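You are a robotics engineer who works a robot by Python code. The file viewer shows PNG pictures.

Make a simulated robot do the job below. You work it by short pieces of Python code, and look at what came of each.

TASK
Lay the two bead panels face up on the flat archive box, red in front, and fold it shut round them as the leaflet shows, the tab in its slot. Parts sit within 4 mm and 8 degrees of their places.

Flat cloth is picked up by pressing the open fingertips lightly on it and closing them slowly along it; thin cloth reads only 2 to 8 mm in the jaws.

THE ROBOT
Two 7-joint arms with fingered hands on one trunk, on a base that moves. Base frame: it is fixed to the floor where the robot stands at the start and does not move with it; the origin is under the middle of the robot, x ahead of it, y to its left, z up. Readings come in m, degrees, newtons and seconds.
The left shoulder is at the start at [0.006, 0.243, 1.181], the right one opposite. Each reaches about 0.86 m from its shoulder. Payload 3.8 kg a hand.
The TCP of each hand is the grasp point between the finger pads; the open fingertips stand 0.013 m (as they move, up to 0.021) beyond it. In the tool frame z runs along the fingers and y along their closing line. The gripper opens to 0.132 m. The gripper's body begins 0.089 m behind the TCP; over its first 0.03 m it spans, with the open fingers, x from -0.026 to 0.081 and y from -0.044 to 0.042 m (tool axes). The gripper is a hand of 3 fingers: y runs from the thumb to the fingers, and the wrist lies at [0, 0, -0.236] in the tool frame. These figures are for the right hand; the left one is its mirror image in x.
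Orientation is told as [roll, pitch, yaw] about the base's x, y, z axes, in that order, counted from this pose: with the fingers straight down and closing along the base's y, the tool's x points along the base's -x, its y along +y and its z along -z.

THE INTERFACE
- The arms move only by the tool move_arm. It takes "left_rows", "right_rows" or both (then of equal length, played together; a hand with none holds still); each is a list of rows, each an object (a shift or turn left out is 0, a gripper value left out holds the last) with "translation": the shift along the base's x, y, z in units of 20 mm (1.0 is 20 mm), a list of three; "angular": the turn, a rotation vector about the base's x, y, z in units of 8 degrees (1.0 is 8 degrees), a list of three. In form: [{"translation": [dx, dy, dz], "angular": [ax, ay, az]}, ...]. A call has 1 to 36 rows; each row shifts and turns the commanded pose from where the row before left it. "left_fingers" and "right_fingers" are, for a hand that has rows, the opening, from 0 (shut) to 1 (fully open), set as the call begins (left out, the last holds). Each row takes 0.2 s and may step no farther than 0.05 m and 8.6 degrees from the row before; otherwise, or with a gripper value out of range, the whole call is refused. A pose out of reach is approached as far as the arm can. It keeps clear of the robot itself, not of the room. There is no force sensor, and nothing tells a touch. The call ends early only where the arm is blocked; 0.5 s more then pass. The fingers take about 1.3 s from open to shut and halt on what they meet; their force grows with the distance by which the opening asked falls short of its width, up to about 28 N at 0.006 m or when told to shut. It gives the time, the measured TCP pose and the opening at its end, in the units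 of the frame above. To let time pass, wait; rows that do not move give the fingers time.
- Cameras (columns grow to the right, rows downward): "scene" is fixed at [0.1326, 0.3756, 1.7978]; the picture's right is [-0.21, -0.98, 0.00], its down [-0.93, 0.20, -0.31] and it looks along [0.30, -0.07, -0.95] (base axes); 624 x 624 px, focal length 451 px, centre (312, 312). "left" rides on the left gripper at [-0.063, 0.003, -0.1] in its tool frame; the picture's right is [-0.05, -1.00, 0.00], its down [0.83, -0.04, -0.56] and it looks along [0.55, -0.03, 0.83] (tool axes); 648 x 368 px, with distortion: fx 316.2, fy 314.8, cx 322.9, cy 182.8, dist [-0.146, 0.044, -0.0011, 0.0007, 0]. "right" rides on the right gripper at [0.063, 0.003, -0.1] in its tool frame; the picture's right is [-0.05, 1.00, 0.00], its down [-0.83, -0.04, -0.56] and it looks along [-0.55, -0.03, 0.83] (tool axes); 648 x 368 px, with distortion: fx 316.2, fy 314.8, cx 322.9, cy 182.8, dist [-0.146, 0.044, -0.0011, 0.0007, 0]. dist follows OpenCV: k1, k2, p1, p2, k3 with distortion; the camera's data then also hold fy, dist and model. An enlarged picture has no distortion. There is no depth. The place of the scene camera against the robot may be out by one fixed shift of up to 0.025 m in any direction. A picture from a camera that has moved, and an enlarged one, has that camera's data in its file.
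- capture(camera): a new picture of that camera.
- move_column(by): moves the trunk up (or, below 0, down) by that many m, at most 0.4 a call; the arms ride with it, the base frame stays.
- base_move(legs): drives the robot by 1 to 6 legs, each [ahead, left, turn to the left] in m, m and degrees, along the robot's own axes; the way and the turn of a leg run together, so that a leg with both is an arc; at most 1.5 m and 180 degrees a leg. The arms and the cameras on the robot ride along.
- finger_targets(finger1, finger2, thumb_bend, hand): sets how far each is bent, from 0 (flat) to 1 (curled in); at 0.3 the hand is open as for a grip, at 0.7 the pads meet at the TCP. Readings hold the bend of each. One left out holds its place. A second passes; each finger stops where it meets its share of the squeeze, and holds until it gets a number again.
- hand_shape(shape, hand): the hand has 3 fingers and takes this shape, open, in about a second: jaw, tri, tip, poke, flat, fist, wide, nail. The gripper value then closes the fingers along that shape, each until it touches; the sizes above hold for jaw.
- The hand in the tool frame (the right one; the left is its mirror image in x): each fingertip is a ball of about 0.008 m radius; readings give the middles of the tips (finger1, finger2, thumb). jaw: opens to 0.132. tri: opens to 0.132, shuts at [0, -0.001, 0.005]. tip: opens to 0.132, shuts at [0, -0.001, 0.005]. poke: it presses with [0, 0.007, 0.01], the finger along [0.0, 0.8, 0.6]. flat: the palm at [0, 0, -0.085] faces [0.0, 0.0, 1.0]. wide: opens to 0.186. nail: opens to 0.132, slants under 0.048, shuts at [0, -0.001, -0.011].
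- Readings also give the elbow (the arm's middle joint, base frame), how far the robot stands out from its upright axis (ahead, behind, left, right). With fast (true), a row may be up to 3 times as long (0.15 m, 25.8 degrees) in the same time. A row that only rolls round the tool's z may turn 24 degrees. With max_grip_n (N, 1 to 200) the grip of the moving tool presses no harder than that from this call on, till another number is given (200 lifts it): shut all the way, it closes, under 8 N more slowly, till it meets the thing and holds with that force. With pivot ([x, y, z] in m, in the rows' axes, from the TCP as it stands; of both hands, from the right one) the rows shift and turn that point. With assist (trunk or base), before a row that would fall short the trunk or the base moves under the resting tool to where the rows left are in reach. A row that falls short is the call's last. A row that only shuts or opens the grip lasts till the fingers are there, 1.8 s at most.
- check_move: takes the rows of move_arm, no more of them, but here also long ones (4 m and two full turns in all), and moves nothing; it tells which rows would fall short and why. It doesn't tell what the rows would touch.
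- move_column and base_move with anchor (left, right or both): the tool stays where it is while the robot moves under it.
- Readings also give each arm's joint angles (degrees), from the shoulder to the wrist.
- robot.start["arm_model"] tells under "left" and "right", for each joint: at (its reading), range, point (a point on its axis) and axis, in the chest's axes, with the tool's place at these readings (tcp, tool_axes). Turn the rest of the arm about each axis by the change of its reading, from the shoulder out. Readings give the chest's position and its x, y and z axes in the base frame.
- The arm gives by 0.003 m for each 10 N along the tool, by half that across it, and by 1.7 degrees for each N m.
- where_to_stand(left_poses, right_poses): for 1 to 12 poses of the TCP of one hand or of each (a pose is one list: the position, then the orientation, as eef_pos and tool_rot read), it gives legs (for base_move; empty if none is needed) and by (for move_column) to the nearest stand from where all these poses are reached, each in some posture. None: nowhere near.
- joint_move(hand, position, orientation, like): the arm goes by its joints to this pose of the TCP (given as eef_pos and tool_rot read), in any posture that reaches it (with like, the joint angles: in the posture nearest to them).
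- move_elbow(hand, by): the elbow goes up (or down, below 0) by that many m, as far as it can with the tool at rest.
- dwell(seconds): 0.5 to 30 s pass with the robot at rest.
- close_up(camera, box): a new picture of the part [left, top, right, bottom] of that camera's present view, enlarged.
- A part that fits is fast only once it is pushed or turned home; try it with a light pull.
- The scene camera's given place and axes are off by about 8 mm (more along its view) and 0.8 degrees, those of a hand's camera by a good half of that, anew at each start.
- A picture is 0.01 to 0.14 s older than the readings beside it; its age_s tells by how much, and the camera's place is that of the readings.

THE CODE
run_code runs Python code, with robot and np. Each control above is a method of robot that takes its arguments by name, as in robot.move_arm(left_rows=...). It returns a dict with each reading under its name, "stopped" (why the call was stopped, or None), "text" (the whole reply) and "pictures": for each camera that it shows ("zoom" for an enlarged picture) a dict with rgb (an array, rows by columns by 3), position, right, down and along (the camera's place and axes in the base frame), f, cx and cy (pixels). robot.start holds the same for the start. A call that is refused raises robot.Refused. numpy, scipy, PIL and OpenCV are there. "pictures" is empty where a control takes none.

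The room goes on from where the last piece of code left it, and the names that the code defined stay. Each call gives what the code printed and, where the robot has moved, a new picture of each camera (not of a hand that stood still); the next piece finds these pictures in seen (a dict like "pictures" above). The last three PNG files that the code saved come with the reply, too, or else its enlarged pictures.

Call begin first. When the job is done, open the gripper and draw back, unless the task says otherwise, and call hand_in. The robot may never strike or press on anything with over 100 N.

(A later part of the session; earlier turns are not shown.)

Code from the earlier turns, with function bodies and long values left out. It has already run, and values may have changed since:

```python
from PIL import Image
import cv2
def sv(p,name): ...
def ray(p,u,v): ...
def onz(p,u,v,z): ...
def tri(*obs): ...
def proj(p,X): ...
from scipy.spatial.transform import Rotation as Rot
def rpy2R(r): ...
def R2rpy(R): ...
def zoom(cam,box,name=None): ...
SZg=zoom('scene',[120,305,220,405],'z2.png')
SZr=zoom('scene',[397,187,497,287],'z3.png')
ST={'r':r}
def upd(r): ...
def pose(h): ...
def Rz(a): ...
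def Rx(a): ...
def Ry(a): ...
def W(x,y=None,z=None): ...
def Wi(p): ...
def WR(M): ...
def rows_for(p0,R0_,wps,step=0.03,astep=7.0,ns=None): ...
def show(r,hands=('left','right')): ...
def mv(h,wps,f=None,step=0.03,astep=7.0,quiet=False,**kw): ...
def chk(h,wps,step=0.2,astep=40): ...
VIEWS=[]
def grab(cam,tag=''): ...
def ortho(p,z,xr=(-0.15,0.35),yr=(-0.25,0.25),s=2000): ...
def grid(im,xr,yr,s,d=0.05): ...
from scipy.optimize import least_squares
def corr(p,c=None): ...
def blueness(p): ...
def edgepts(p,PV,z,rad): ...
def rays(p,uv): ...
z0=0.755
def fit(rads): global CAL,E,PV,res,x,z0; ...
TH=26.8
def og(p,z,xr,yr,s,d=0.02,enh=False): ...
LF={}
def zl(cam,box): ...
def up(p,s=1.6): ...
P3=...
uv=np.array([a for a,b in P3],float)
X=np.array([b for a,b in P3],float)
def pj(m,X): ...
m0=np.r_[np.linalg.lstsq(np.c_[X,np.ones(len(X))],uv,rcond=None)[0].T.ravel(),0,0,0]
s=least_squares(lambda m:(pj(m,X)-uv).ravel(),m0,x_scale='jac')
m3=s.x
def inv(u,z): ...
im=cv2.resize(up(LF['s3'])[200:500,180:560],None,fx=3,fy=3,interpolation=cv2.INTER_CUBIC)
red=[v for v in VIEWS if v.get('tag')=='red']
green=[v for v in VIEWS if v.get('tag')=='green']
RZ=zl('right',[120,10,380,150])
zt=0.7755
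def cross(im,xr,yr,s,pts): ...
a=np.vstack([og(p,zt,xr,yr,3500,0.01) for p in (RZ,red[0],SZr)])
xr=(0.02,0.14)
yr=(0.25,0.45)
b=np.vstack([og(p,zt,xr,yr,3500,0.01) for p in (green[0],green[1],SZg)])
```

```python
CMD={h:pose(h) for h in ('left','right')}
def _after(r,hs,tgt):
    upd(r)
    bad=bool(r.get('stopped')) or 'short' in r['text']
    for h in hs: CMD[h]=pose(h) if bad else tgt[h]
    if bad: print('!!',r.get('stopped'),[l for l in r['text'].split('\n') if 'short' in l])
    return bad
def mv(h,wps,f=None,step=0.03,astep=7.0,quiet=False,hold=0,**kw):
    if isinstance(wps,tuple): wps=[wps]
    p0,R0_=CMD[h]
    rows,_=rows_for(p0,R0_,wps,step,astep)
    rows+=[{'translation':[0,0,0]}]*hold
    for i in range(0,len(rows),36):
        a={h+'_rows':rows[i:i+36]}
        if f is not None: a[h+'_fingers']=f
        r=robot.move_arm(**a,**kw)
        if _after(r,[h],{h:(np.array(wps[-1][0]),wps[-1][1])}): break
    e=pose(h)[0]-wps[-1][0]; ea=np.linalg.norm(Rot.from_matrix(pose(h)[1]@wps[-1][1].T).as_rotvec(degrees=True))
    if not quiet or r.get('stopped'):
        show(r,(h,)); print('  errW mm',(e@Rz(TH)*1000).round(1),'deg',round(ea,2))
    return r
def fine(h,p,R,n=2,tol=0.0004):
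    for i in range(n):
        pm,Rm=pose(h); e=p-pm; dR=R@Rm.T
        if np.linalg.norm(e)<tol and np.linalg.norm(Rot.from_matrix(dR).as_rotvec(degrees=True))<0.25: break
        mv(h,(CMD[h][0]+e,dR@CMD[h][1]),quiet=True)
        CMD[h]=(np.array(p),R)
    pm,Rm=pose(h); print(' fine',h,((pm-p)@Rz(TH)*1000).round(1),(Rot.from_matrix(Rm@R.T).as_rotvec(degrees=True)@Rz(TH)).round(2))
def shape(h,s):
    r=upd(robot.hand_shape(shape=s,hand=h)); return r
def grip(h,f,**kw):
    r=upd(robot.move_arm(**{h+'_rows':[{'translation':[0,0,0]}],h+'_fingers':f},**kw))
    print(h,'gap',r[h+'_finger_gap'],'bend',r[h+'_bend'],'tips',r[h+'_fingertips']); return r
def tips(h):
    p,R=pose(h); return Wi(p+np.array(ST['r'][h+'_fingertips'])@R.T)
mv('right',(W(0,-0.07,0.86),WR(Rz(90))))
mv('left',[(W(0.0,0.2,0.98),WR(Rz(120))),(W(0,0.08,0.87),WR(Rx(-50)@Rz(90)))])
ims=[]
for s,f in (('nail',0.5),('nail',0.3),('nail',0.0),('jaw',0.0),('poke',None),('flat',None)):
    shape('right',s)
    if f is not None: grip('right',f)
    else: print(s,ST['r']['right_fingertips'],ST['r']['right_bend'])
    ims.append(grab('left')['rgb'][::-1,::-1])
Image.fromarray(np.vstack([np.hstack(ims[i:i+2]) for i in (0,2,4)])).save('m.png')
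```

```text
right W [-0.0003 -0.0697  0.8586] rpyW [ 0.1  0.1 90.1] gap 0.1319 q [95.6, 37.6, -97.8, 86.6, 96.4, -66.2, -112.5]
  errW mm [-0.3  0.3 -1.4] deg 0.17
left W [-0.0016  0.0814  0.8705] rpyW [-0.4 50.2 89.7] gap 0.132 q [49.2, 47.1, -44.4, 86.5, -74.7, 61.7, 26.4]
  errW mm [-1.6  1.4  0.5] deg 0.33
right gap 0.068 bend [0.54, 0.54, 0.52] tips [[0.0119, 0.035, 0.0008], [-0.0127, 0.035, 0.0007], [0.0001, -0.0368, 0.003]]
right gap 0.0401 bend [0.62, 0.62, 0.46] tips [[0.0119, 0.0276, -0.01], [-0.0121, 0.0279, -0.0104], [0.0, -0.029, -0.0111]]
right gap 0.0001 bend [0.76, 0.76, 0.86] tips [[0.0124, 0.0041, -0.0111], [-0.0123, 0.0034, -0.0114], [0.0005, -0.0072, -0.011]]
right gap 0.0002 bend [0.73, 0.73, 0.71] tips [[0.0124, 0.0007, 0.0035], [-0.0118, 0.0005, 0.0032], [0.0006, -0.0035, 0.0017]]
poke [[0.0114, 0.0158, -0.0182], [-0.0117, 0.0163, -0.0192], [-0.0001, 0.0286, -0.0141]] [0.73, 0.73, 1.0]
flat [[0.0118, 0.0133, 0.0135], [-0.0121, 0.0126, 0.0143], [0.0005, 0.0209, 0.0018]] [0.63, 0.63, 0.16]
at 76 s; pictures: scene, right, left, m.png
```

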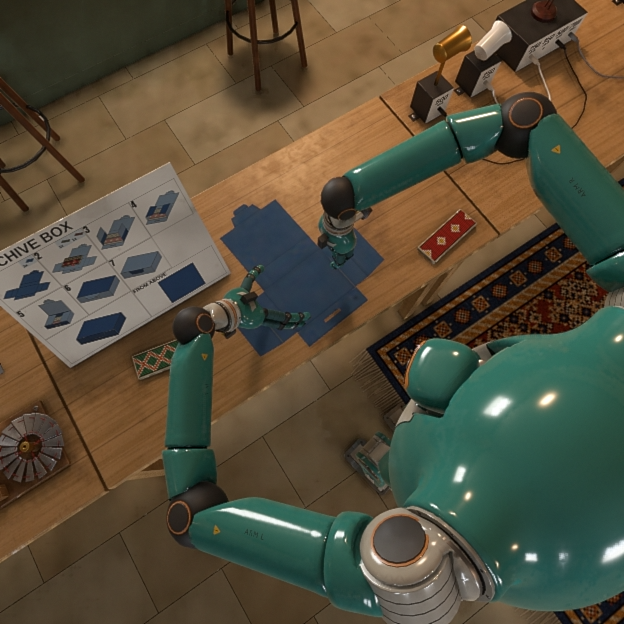

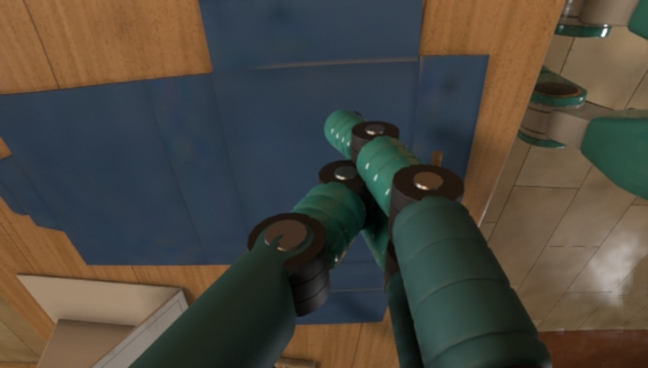

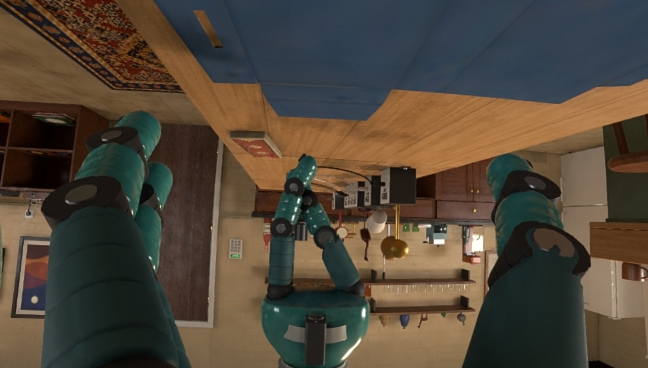

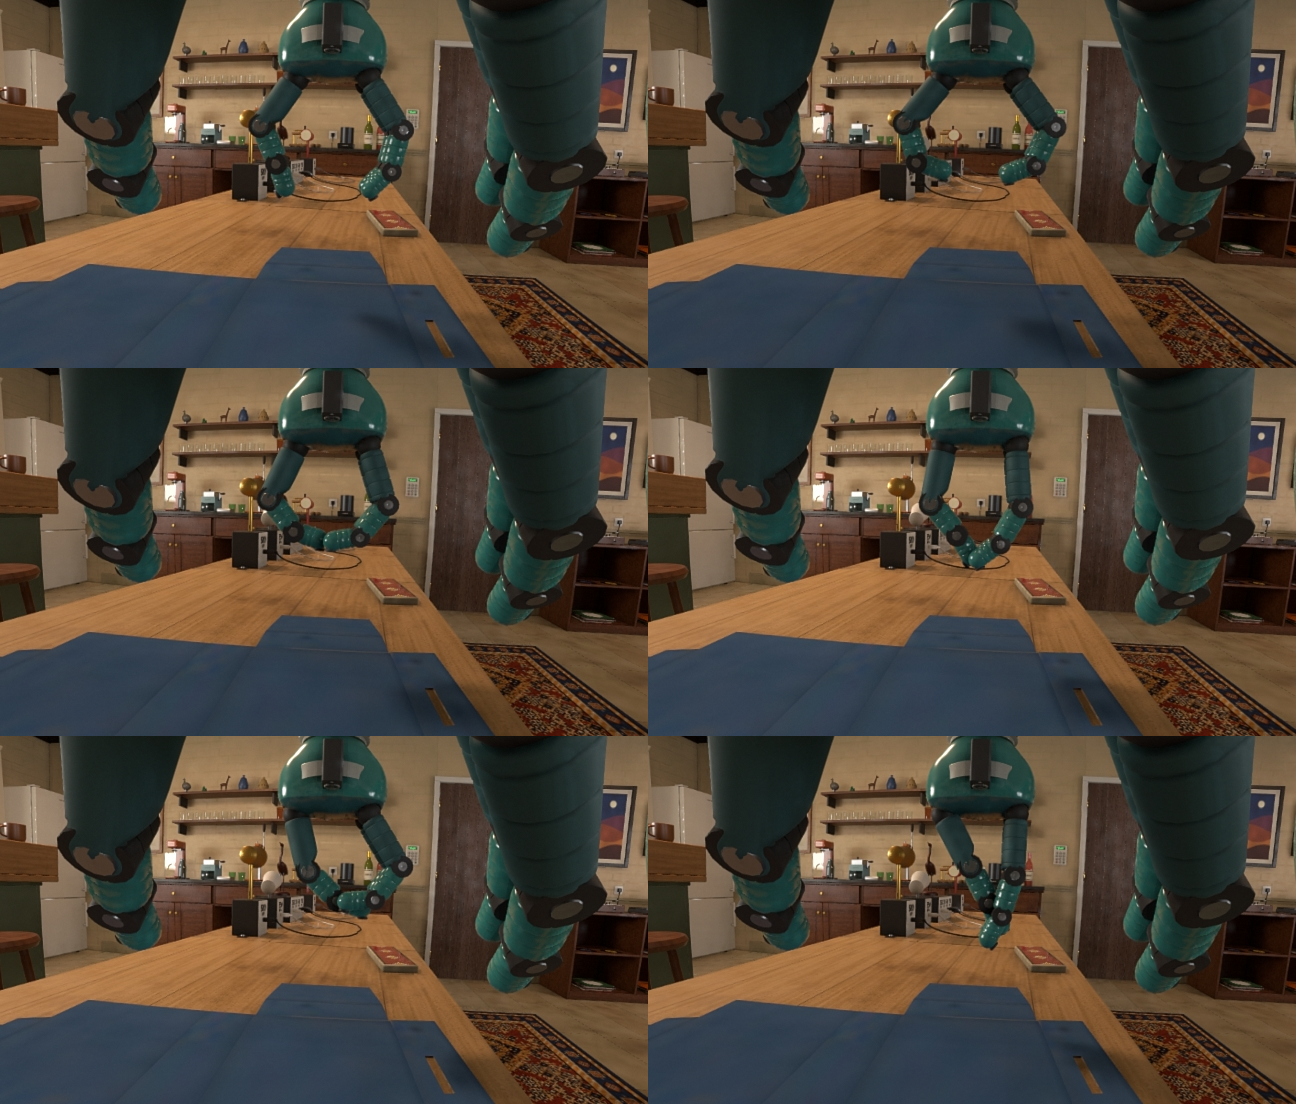

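```python
shape('right','jaw'); grip('right',1.0)
shape('right','nail'); grip('right',0.3)
NZ=zl('left',[250,150,410,240]); 
grip('right',0.2)
NZ2=zl('left',[250,150,410,240])
grip('right',1.0)
shape('right','wide'); grip('right',1.0); WZ=grab('left')
grip('right',0.85); WZ2=grab('left')
Image.fromarray(np.vstack([up(NZ,1.6),up(NZ2,1.6)])).save('z1.png')
Image.fromarray(np.hstack([up(WZ,1),up(WZ2,1)])).save('z2.png')
```

```text
right gap 0.1317 bend [0.3, 0.3, 0.3] tips [[0.0121, 0.0738, 0.0049], [-0.0116, 0.0742, 0.0042], [0.0004, -0.0748, 0.0039]]
right gap 0.0397 bend [0.62, 0.62, 0.45] tips [[0.0126, 0.028, -0.0117], [-0.0117, 0.0276, -0.0104], [0.0, -0.0289, -0.012]]
right gap 0.0268 bend [0.67, 0.67, 0.51] tips [[0.0125, 0.0214, -0.0108], [-0.0114, 0.0216, -0.0109], [-0.0003, -0.0227, -0.0118]]
right gap 0.1308 bend [0.3, 0.3, 0.31] tips [[0.0121, 0.0728, 0.005], [-0.0117, 0.073, 0.0049], [-0.0007, -0.0746, 0.0039]]
right gap 0.1857 bend [0.02, 0.02, 0.0] tips [[0.0121, 0.1017, -0.0116], [-0.0123, 0.1019, -0.012], [0.0001, -0.1016, -0.0153]]
right gap 0.1581 bend [0.2, 0.2, 0.09] tips [[0.0121, 0.0844, -0.0022], [-0.0113, 0.0854, -0.0019], [0.0005, -0.086, -0.0036]]
at 87 s; pictures: scene, right, z1.png, z2.png
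```

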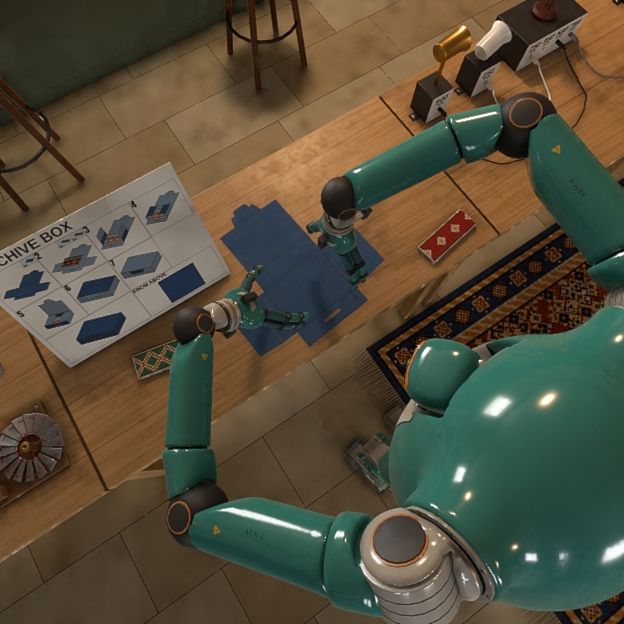

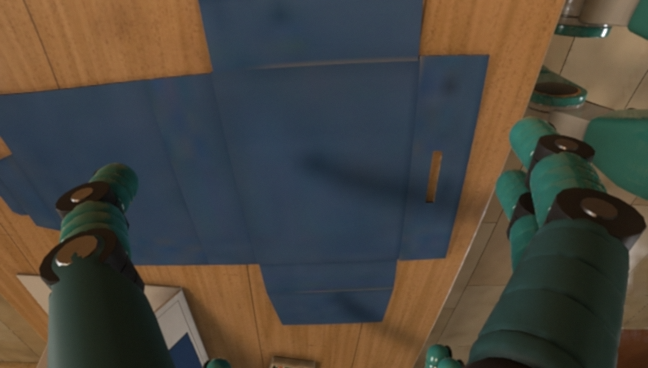

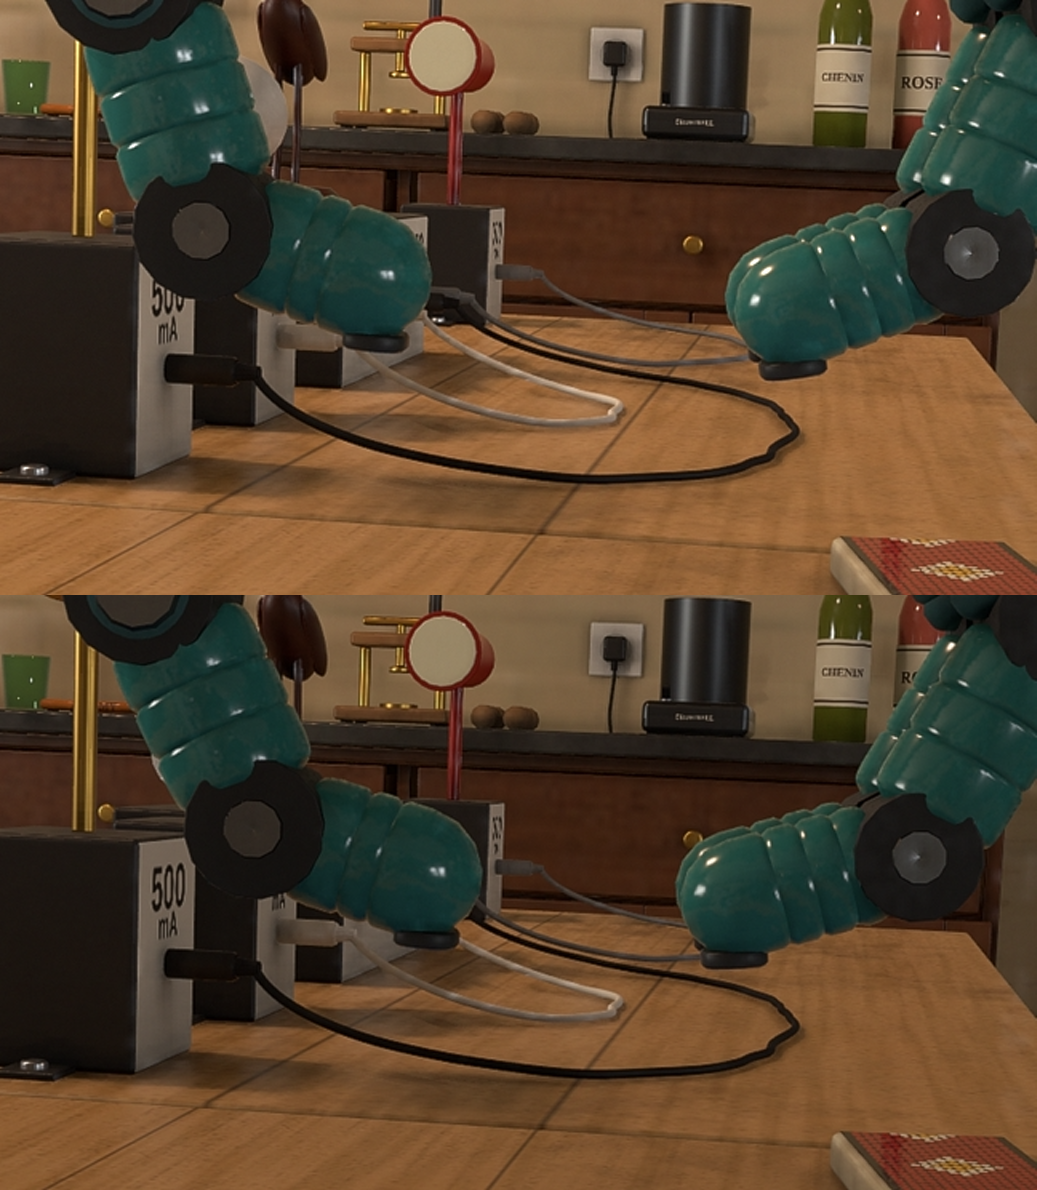

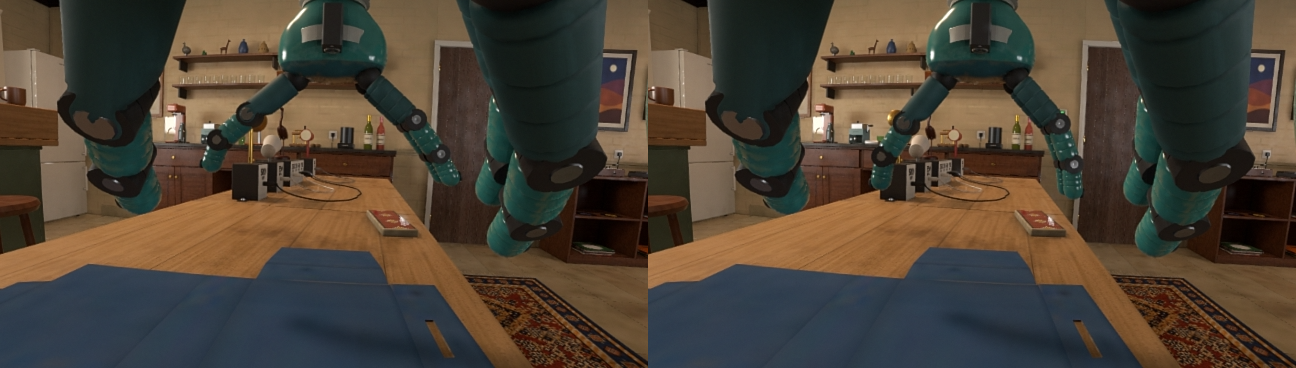

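```python
grip('right',1.0)
mv('right',[(W(-0.03,-0.15,0.90),WR(Rz(60))),(W(-0.11,-0.354,0.86),WR(Rz(3)))])
mv('left',(W(-0.01,0.22,0.82),WR(Rx(-45)@Rz(90))))
p=grab('left')
def zat(cam,Pw,w=108,p=None):
    if p is None: p=grab(cam)
    u,v=proj(corr(p),W(Pw))[0]; h=w*(1 if cam=='scene' else 368/648)
    Wd,H=(624,624) if cam=='scene' else (648,368)
    u=np.clip(u,w/2,Wd-w/2); v=np.clip(v,h/2,H-h/2)
    return zl(cam,[u-w/2,v-h/2,u+w/2,v+h/2])
zs=[zat('left',P,108,p) for P in [(-0.056,0.192,z0),(0.056,0.192,z0),(-0.09,0.091,z0),(0.12,0.088,z0)]]
Image.fromarray(np.vstack([np.hstack([up(z,1)[:368] for z in zs[i:i+2]]) for i in (0,2)])).save('z1.png')
```

```text
right gap 0.185 bend [0.02, 0.02, 0.0] tips [[0.0112, 0.1022, -0.0123], [-0.0116, 0.1015, -0.0125], [0.0002, -0.1027, -0.0155]]
right W [-0.1108 -0.353   0.8599] rpyW [-0.2 -0.2  2.9] gap 0.1848 q [90.5, 87.2, -107.8, 118.8, 87.7, -57.2, -43.1]
  errW mm [-0.8  1.  -0.1] deg 0.3
left W [-0.0114  0.2208  0.8194] rpyW [ 0.2 45.2 90.3] gap 0.132 q [42.1, 56.1, -40.9, 77.7, -69.0, 69.1, 8.8]
  errW mm [-1.4  0.8 -0.6] deg 0.29
at 92 s; pictures: scene, right, left, z1.png
```

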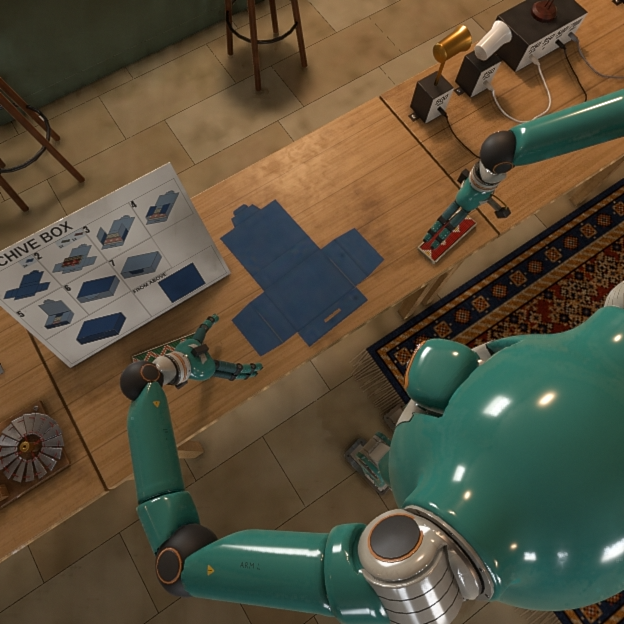

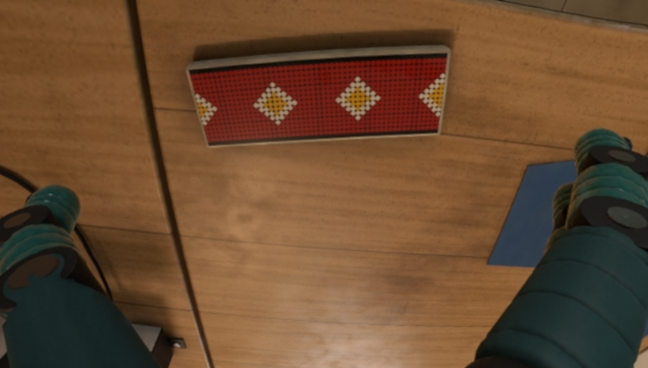

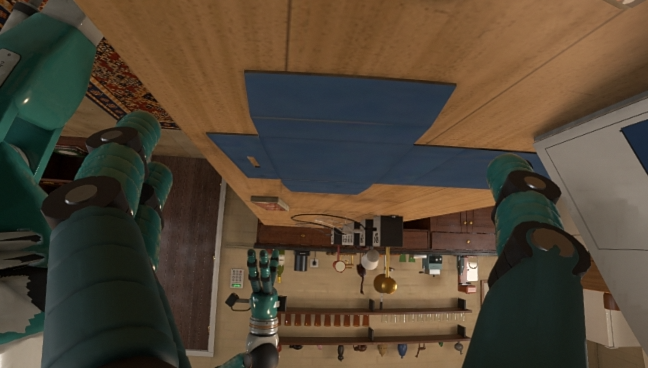

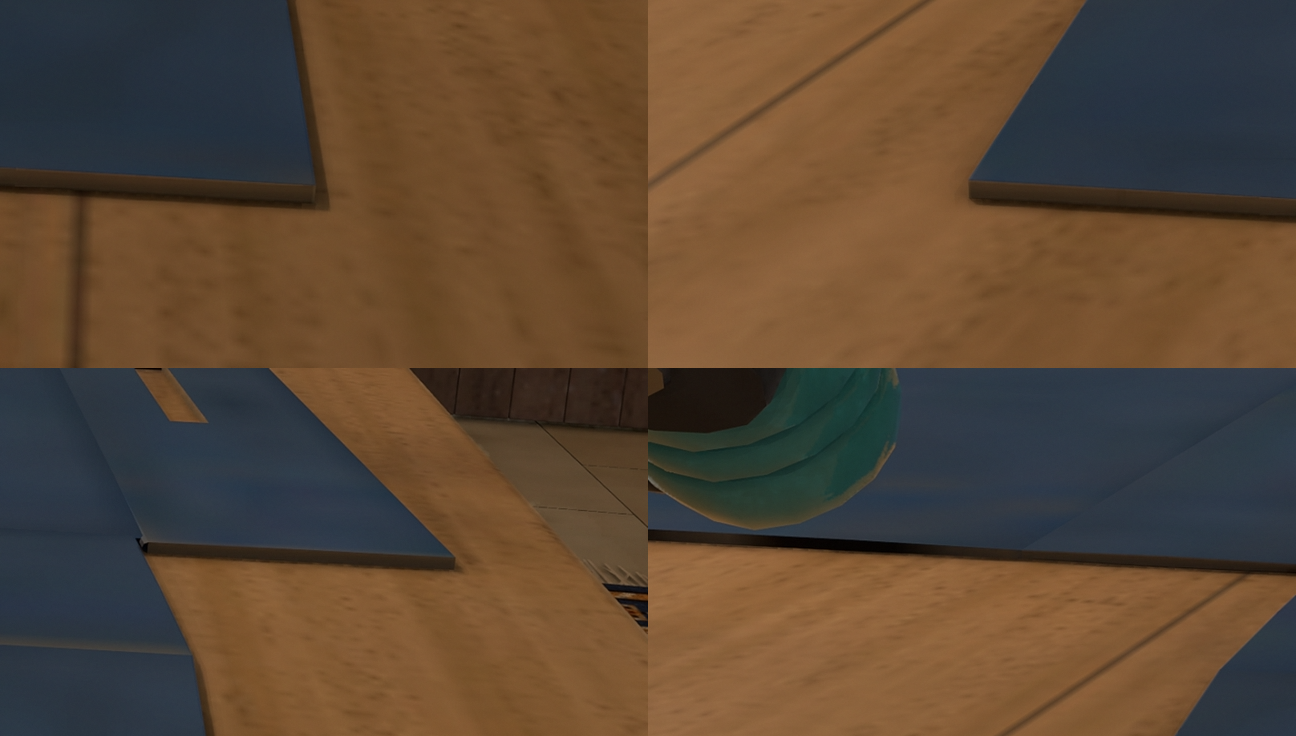

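```python
mv('left',[(W(-0.0,0.25,0.90),WR(Rz(100))),(W(0.03,0.35,0.88),WR(Rz(163)))])
shape('left','wide')
def rect(c,yaw,a=0.027,b=0.078):
    return [np.array(c[:2])+(Rz(yaw)@[sx*a,sy*b,0])[:2] for sx,sy in ((1,1),(1,-1),(-1,-1),(-1,1))]
def drawpoly(im,xr,yr,s,pts,col=(0,255,255)):
    im=im.copy(); P=np.array([[(yr[1]-y)*s-0.5,(xr[1]-x)*s-0.5] for x,y in pts])
    cv2.polylines(im,[np.round(P*16).astype(np.int32)],True,col,1,cv2.LINE_AA,4); return im
RZ=zl('right',[160,20,480,180]); GZ=zl('left',[160,60,490,240])
zt=0.774
cr=np.array([-0.1106,-0.3544]); yr_=3.4; cg=np.array([0.0755,0.349]); yg=-16.8
xr=(-0.16,-0.06); yr=(-0.45,-0.25)
a=drawpoly(og(RZ,zt,xr,yr,5000,0.01),xr,yr,5000,rect(cr,yr_))
xr=(0.02,0.14); yr=(0.25,0.45)
b=drawpoly(og(GZ,zt,xr,yr,5000,0.01),xr,yr,5000,rect(cg,yg))
Image.fromarray(np.vstack([a,b])).save('z1.png')
```

```text
left W [0.0303 0.3532 0.879 ] rpyW [ -0.1   0.1 163.2] gap 0.132 q [63.5, 62.9, -55.0, 81.4, -99.4, 87.0, 101.9]
  errW mm [ 0.3  3.2 -1. ] deg 0.25
at 97 s; pictures: scene, left, z1.png
```

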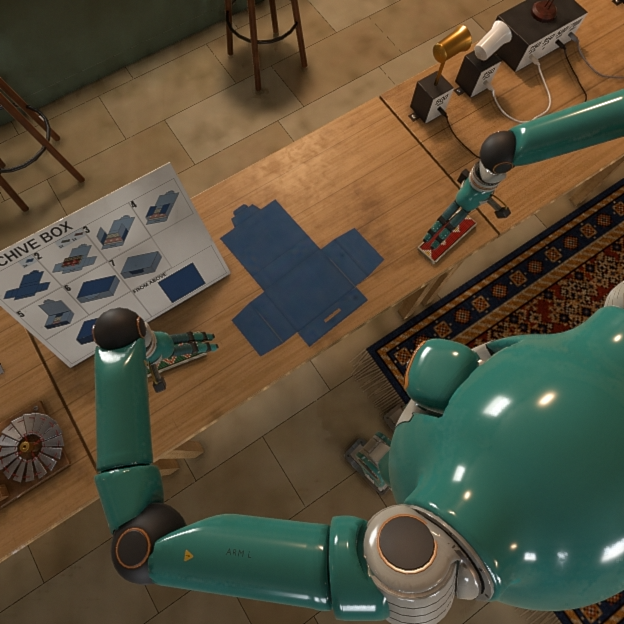

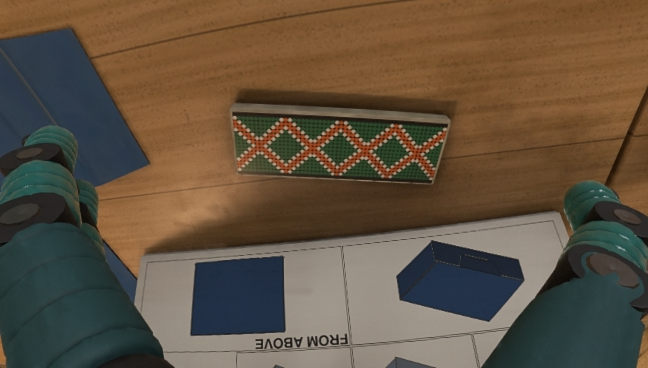

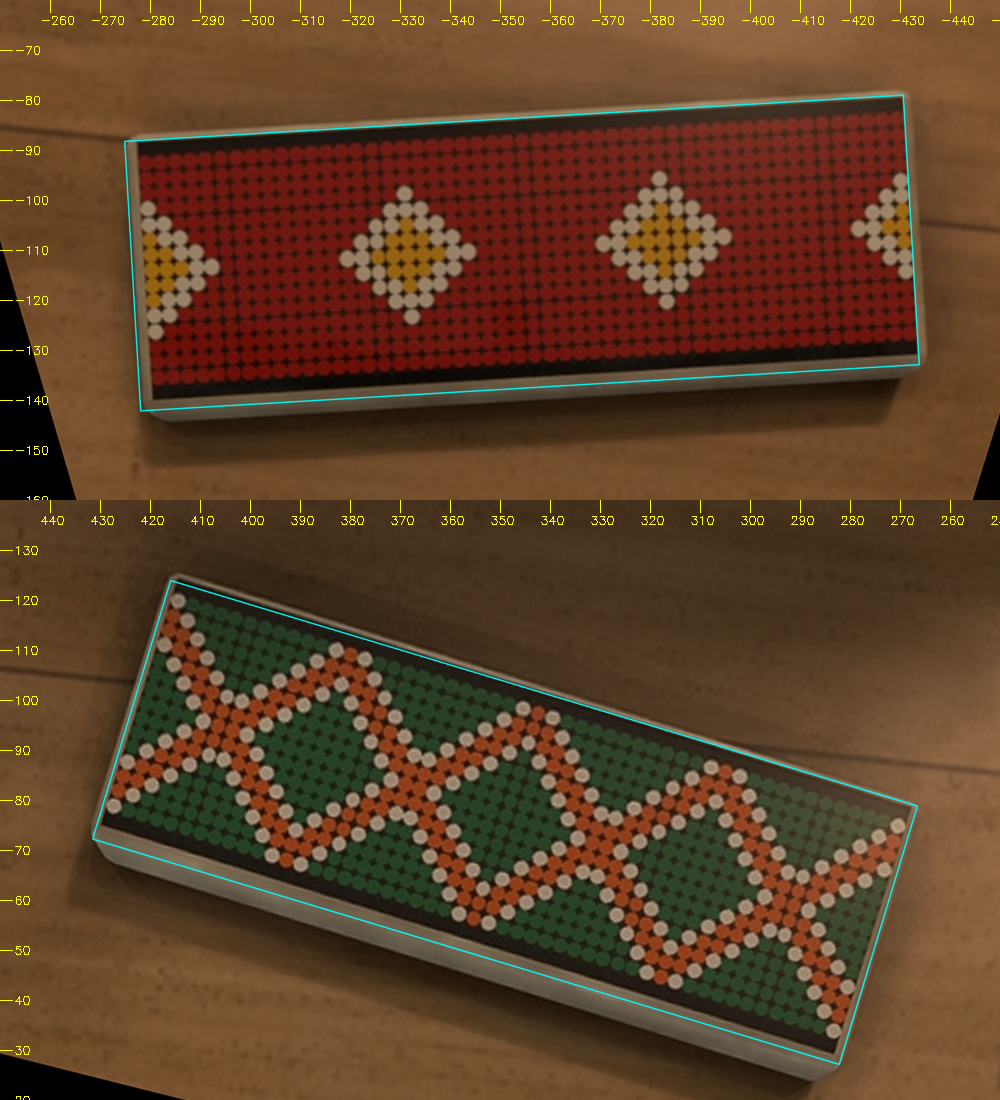

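```python
cr=np.array([-0.1102,-0.3548]); cg=np.array([0.0763,0.349])
Rr=WR(Rz(3.3))
mv('right',(W(*cr,0.79),Rr),f=0.96,step=0.02); fine('right',W(*cr,0.79),Rr)
mv('right',(W(*cr,0.767),Rr),step=0.008); fine('right',W(*cr,0.767),Rr)
print(tips('right'))
grip('right',0.7,max_grip_n=10)
print(tips('right')); show(ST['r'],['right'])
```

```text
right W [-0.1109 -0.355   0.7897] rpyW [-0.2  0.   3.5] gap 0.1786 q [83.6, 79.9, -111.2, 113.0, 81.4, -49.0, -40.5]
  errW mm [-0.7 -0.2 -0.3] deg 0.28
 fine right [-0.5 -0.2  0. ] [-0.31  0.08 -0.2 ]
right W [-0.1112 -0.355   0.7672] rpyW [0.1 0.4 3. ] gap 0.1786 q [80.8, 77.4, -111.1, 110.1, 80.6, -46.8, -40.0]
  errW mm [-1.  -0.2  0.2] deg 0.51
 fine right [-0.3 -0.5 -0.4] [-0.4   0.08 -0.3 ]
[[-0.1278 -0.2599  0.7754]
 [-0.1038 -0.2583  0.7757]
 [-0.1053 -0.4528  0.7792]]
right gap 0.1599 bend [0.19, 0.19, 0.09] tips [[0.0113, 0.0869, -0.0028], [-0.012, 0.0861, -0.0033], [0.0001, -0.0879, -0.0041]]
[[-0.1252 -0.2682  0.7695]
 [-0.1019 -0.2678  0.77  ]
 [-0.1048 -0.4422  0.772 ]]
right W [-0.1093 -0.3544  0.7673] rpyW [-0.4  0.   3. ] gap 0.1599 q [80.8, 77.5, -111.1, 110.5, 79.6, -46.8, -39.1]
at 103 s; pictures: scene, right
```

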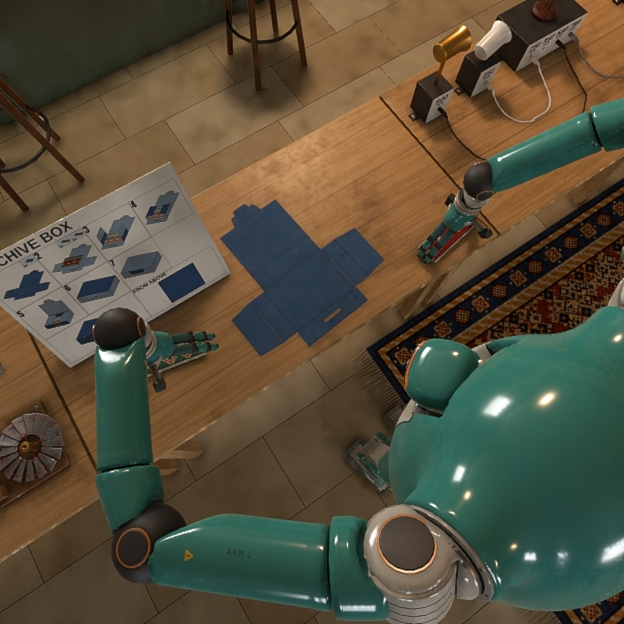

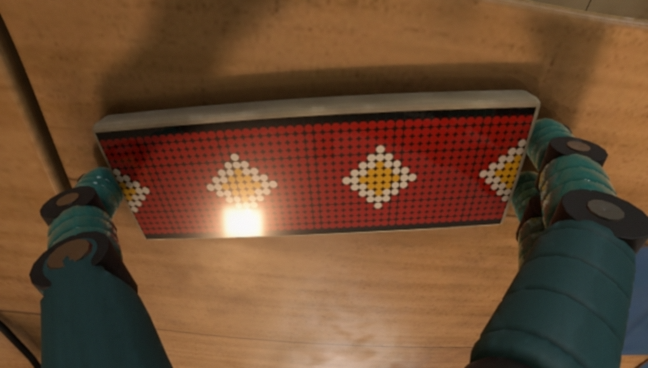

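```python
g0=grab('right')
mv('right',(W(*cr,0.787),Rr),step=0.005)
g1=grab('right')
print(ST['r']['right_fingertips'])
Image.fromarray(np.vstack([g0['rgb'],g1['rgb']])).save('z1.png')
```

```text
right W [-0.1107 -0.3545  0.7872] rpyW [-0.4  0.1  3. ] gap 0.1418 q [82.6, 79.8, -110.3, 112.7, 81.1, -49.1, -40.0]
  errW mm [-0.5  0.3  0.2] deg 0.51
[[0.012, 0.0775, 0.003], [-0.0116, 0.0777, 0.0028], [0.0005, -0.078, 0.0023]]
at 104 s; pictures: scene, right, z1.png
```

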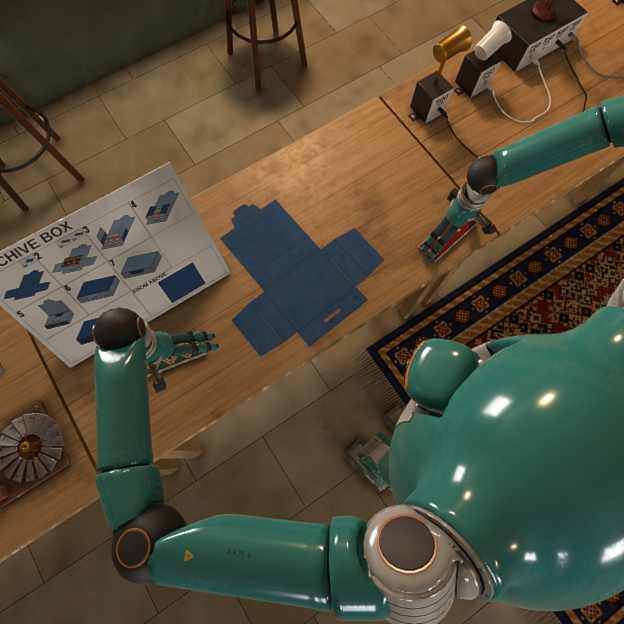

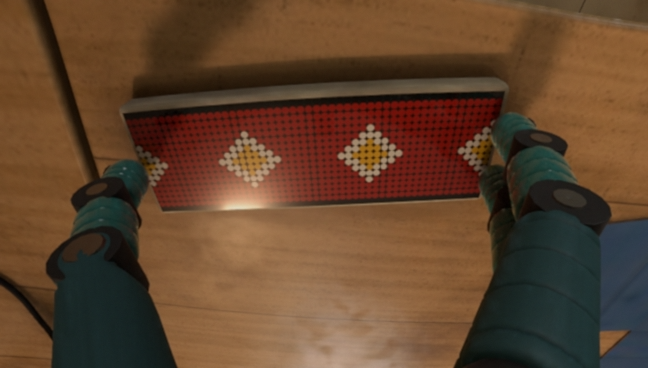

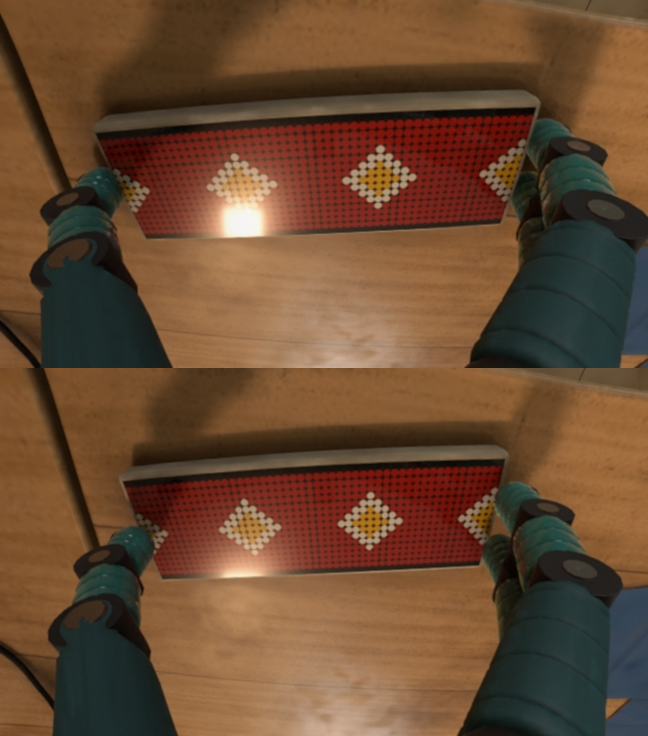

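```python
grip('right',0.96)
RZ=zl('right',[100,50,540,260])
xr=(-0.16,-0.06); yr=(-0.45,-0.25)
Image.fromarray(drawpoly(og(RZ,zt,xr,yr,5000,0.01),xr,yr,5000,rect(cr,3.3))).save('z1.png')
mv('right',(W(*cr,0.766),Rr),step=0.008); fine('right',W(*cr,0.766),Rr)
print(tips('right'))
grip('right',0.0,max_grip_n=12)
for i in range(3):
    r=upd(robot.dwell(seconds=0.7)); print(r['right_finger_gap'],r['right_fingertips'])
print(tips('right')); show(ST['r'],['right'])
```

```text
right gap 0.178 bend [0.07, 0.07, 0.0] tips [[0.012, 0.0978, -0.0095], [-0.0121, 0.0979, -0.0088], [0.0009, -0.1, -0.0116]]
right W [-0.111  -0.3563  0.7659] rpyW [-0.4  0.1  3. ] gap 0.1781 q [80.1, 77.4, -110.5, 110.3, 79.4, -47.1, -39.1]
  errW mm [-0.8 -1.5 -0.1] deg 0.51
 fine right [-1.6 -0.2  0.2] [ 0.09  0.11 -0.1 ]
[[-0.1292 -0.258   0.7759]
 [-0.1051 -0.2566  0.7751]
 [-0.1071 -0.4549  0.7776]]
right gap 0.1608 bend [0.19, 0.19, 0.05] tips [[0.0125, 0.0864, -0.0023], [-0.0115, 0.0863, -0.0027], [0.0003, -0.0891, -0.0053]]
0.1603 [[0.0126, 0.0851, -0.0021], [-0.0122, 0.0846, -0.0016], [0.0003, -0.0891, -0.0053]]
0.1603 [[0.0126, 0.0851, -0.0021], [-0.0122, 0.0846, -0.0016], [0.0003, -0.0891, -0.0053]]
0.1603 [[0.0126, 0.0851, -0.0021], [-0.0122, 0.0846, -0.0016], [0.0003, -0.0891, -0.0053]]
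[[-0.1292 -0.2706  0.7693]
 [-0.1044 -0.2697  0.7688]
 [-0.1072 -0.4438  0.7719]]
right W [-0.1119 -0.3548  0.7669] rpyW [0.2 0.1 3.2] gap 0.1603 q [80.0, 77.8, -110.3, 110.5, 79.8, -46.9, -39.8]
at 111 s; pictures: scene, right, z1.png
```

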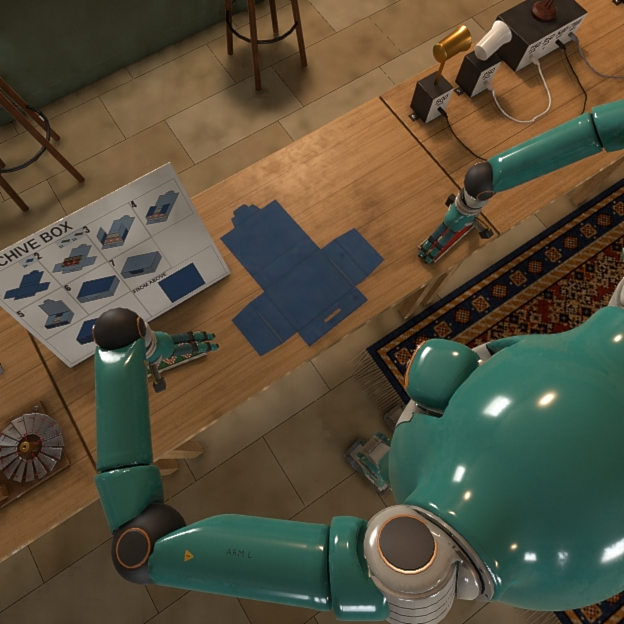

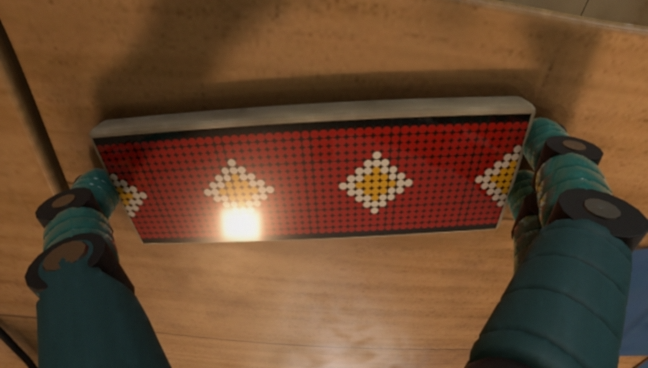

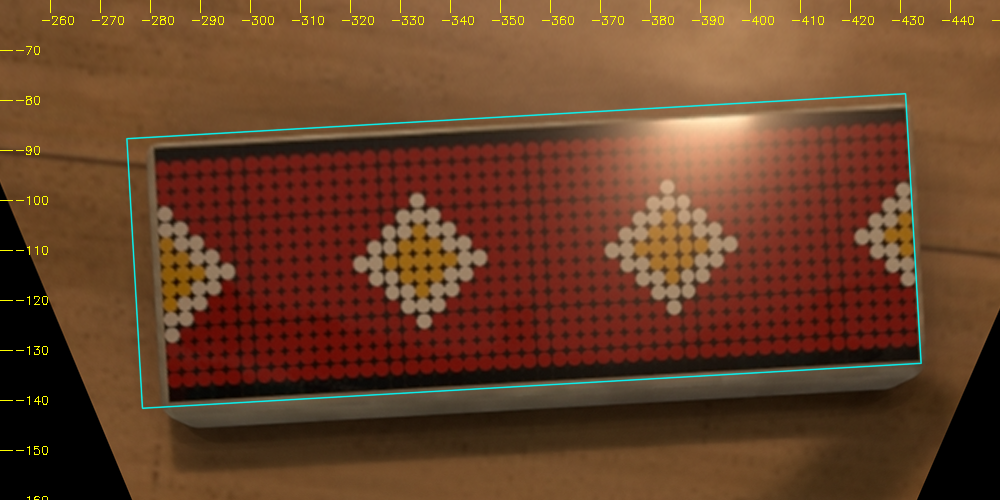

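```python
grip('right',0.93)
cr=np.array([-0.1105,-0.3565])
Rr2=WR(Rz(3.3)@Rx(1.0))
mv('right',(W(*cr,0.7635),Rr2),step=0.008); fine('right',W(*cr,0.7635),Rr2)
print(tips('right'))
grip('right',0.0,max_grip_n=12)
r=upd(robot.dwell(seconds=0.7)); print(r['right_finger_gap'],r['right_fingertips'])
print(tips('right')); show(ST['r'],['right'])
g0=grab('right')
mv('right',(W(*cr,0.7735),Rr2),step=0.003)
g1=grab('right')
print(ST['r']['right_fingertips'])
Image.fromarray(np.vstack([g0['rgb'],g1['rgb']])).save('z1.png')
```

```text
right gap 0.1725 bend [0.11, 0.1, 0.0] tips [[0.0125, 0.0939, -0.0084], [-0.0121, 0.0941, -0.0079], [-0.0001, -0.0948, -0.0108]]
right W [-0.1129 -0.3571  0.7635] rpyW [1.4 0.2 3.3] gap 0.1741 q [79.2, 78.2, -110.2, 109.7, 81.2, -45.6, -42.1]
  errW mm [-2.4 -0.6  0. ] deg 0.45
 fine right [ 1.1 -2.  -0.6] [ 0.01 -0.2   0.1 ]
[[-0.1274 -0.2656  0.7729]
 [-0.1036 -0.263   0.7721]
 [-0.1037 -0.4541  0.7713]]
right gap 0.1591 bend [0.18, 0.18, 0.12] tips [[0.0125, 0.087, -0.0037], [-0.0117, 0.0869, -0.0031], [0.0004, -0.0881, -0.004]]
0.1591 [[0.0125, 0.087, -0.0037], [-0.0117, 0.0869, -0.0031], [-0.0004, -0.087, -0.0037]]
[[-0.126  -0.2735  0.7694]
 [-0.1019 -0.2722  0.7688]
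 [-0.1034 -0.4465  0.7676]]
right W [-0.1087 -0.3596  0.7648] rpyW [0.6 0.1 3.2] gap 0.1591 q [79.4, 78.0, -110.1, 109.2, 81.1, -46.1, -42.0]
right W [-0.1095 -0.3587  0.7731] rpyW [0.9 0.2 3.1] gap 0.1588 q [81.3, 78.6, -111.4, 110.0, 82.2, -46.1, -42.3]
  errW mm [ 1.  -2.2 -0.4] deg 0.3
[[0.0122, 0.0886, -0.0046], [-0.0113, 0.0879, -0.0029], [-0.0002, -0.0869, -0.0031]]
at 118 s; pictures: scene, right, z1.png
```

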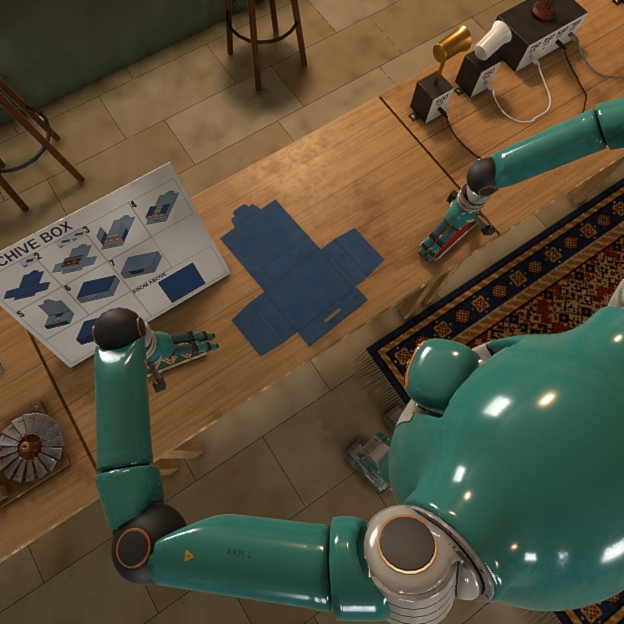

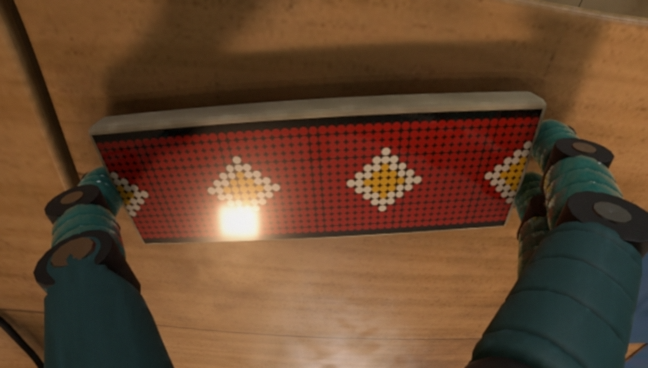

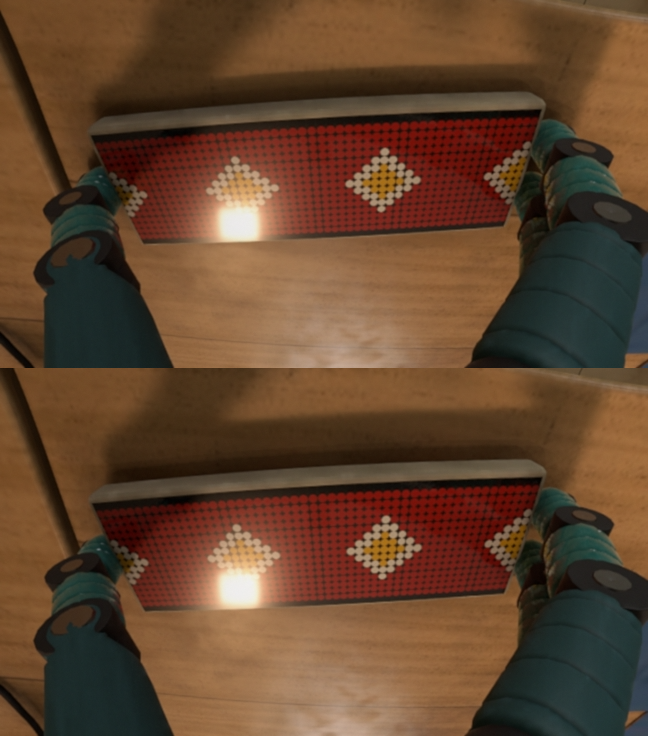

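```python
Rp=WR(Rx(0.7))
mv('right',[(W(*cr,0.79),Rr2),(W(-0.07,-0.2,0.792),Rr2),(W(-0.030,0.0,0.79),Rp)],step=0.02)
mv('right',(W(-0.030,0.0,0.772),Rp),step=0.006)
BOXL=[[(-0.0648,0.088),(-0.0648,-0.088),(0.067,-0.088),(0.067,0.088)]]
def overlay(p,polys,col=(0,255,255),im=None,q=None):
    im=p['rgb'].copy() if im is None else im
    q=corr(p) if q is None else q
    for P in polys:
        P=np.array(P,float); pts=np.vstack([P[i]+(P[(i+1)%len(P)]-P[i])*t for i in range(len(P)) for t in np.linspace(0,1,8,endpoint=False)])
        uv=proj(q,W(pts))-0.5
        cv2.polylines(im,[np.round(uv*16).astype(np.int32)],True,col,1,cv2.LINE_AA,4)
    return im
PVm=np.array([(-110,91),(-110,-91),(-64.6,-91),(-64.6,-132),(-56.6,-192),(56.6,-192),(64.6,-132),(64.6,-88),(248,-88),(248,-41.5),(274.5,-34),(274.5,-21),(283.5,-21),(288.5,-16),(288.5,16),(283.5,21),(274.5,21),(274.5,34),(248,41.5),(248,88),(64.6,88),(64.6,132),(56.6,192),(-56.6,192),(-64.6,132),(-64.6,91),(-81.4,23.5),(-81.4,-23.5),(-88.4,-23.5),(-88.4,23.5)])/1000
PV=PVm.copy()
def wz(P,z): return np.c_[np.array(P),np.full(len(P),z)]
p=grab('right')
xr=(-0.12,0.09); yr=(-0.13,0.13)
a=drawpoly(drawpoly(og(p,z0,xr,yr,3000),xr,yr,3000,PVm[:26]),xr,yr,3000,PVm[26:])
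zt2=0.7725+(pose('right')[0][2]-0.7645)
b=drawpoly(og(p,zt2,xr,yr,3000),xr,yr,3000,rect((-0.030,0),0,0.0275,0.079))
Image.fromarray(np.hstack([a,b])).save('z1.png')
```

```text
right W [-0.0298 -0.0012  0.7893] rpyW [0.5 0.1 0.2] gap 0.1586 q [90.4, 24.6, -99.0, 79.7, 90.7, -62.4, -15.4]
  errW mm [ 0.2 -1.2 -0.7] deg 0.3
right W [-0.0294 -0.0008  0.7709] rpyW [0.5 0.  0.2] gap 0.1586 q [88.6, 23.2, -99.5, 77.5, 89.6, -61.4, -16.1]
  errW mm [ 0.6 -0.8 -1.1] deg 0.28
at 123 s; pictures: scene, right, z1.png
```

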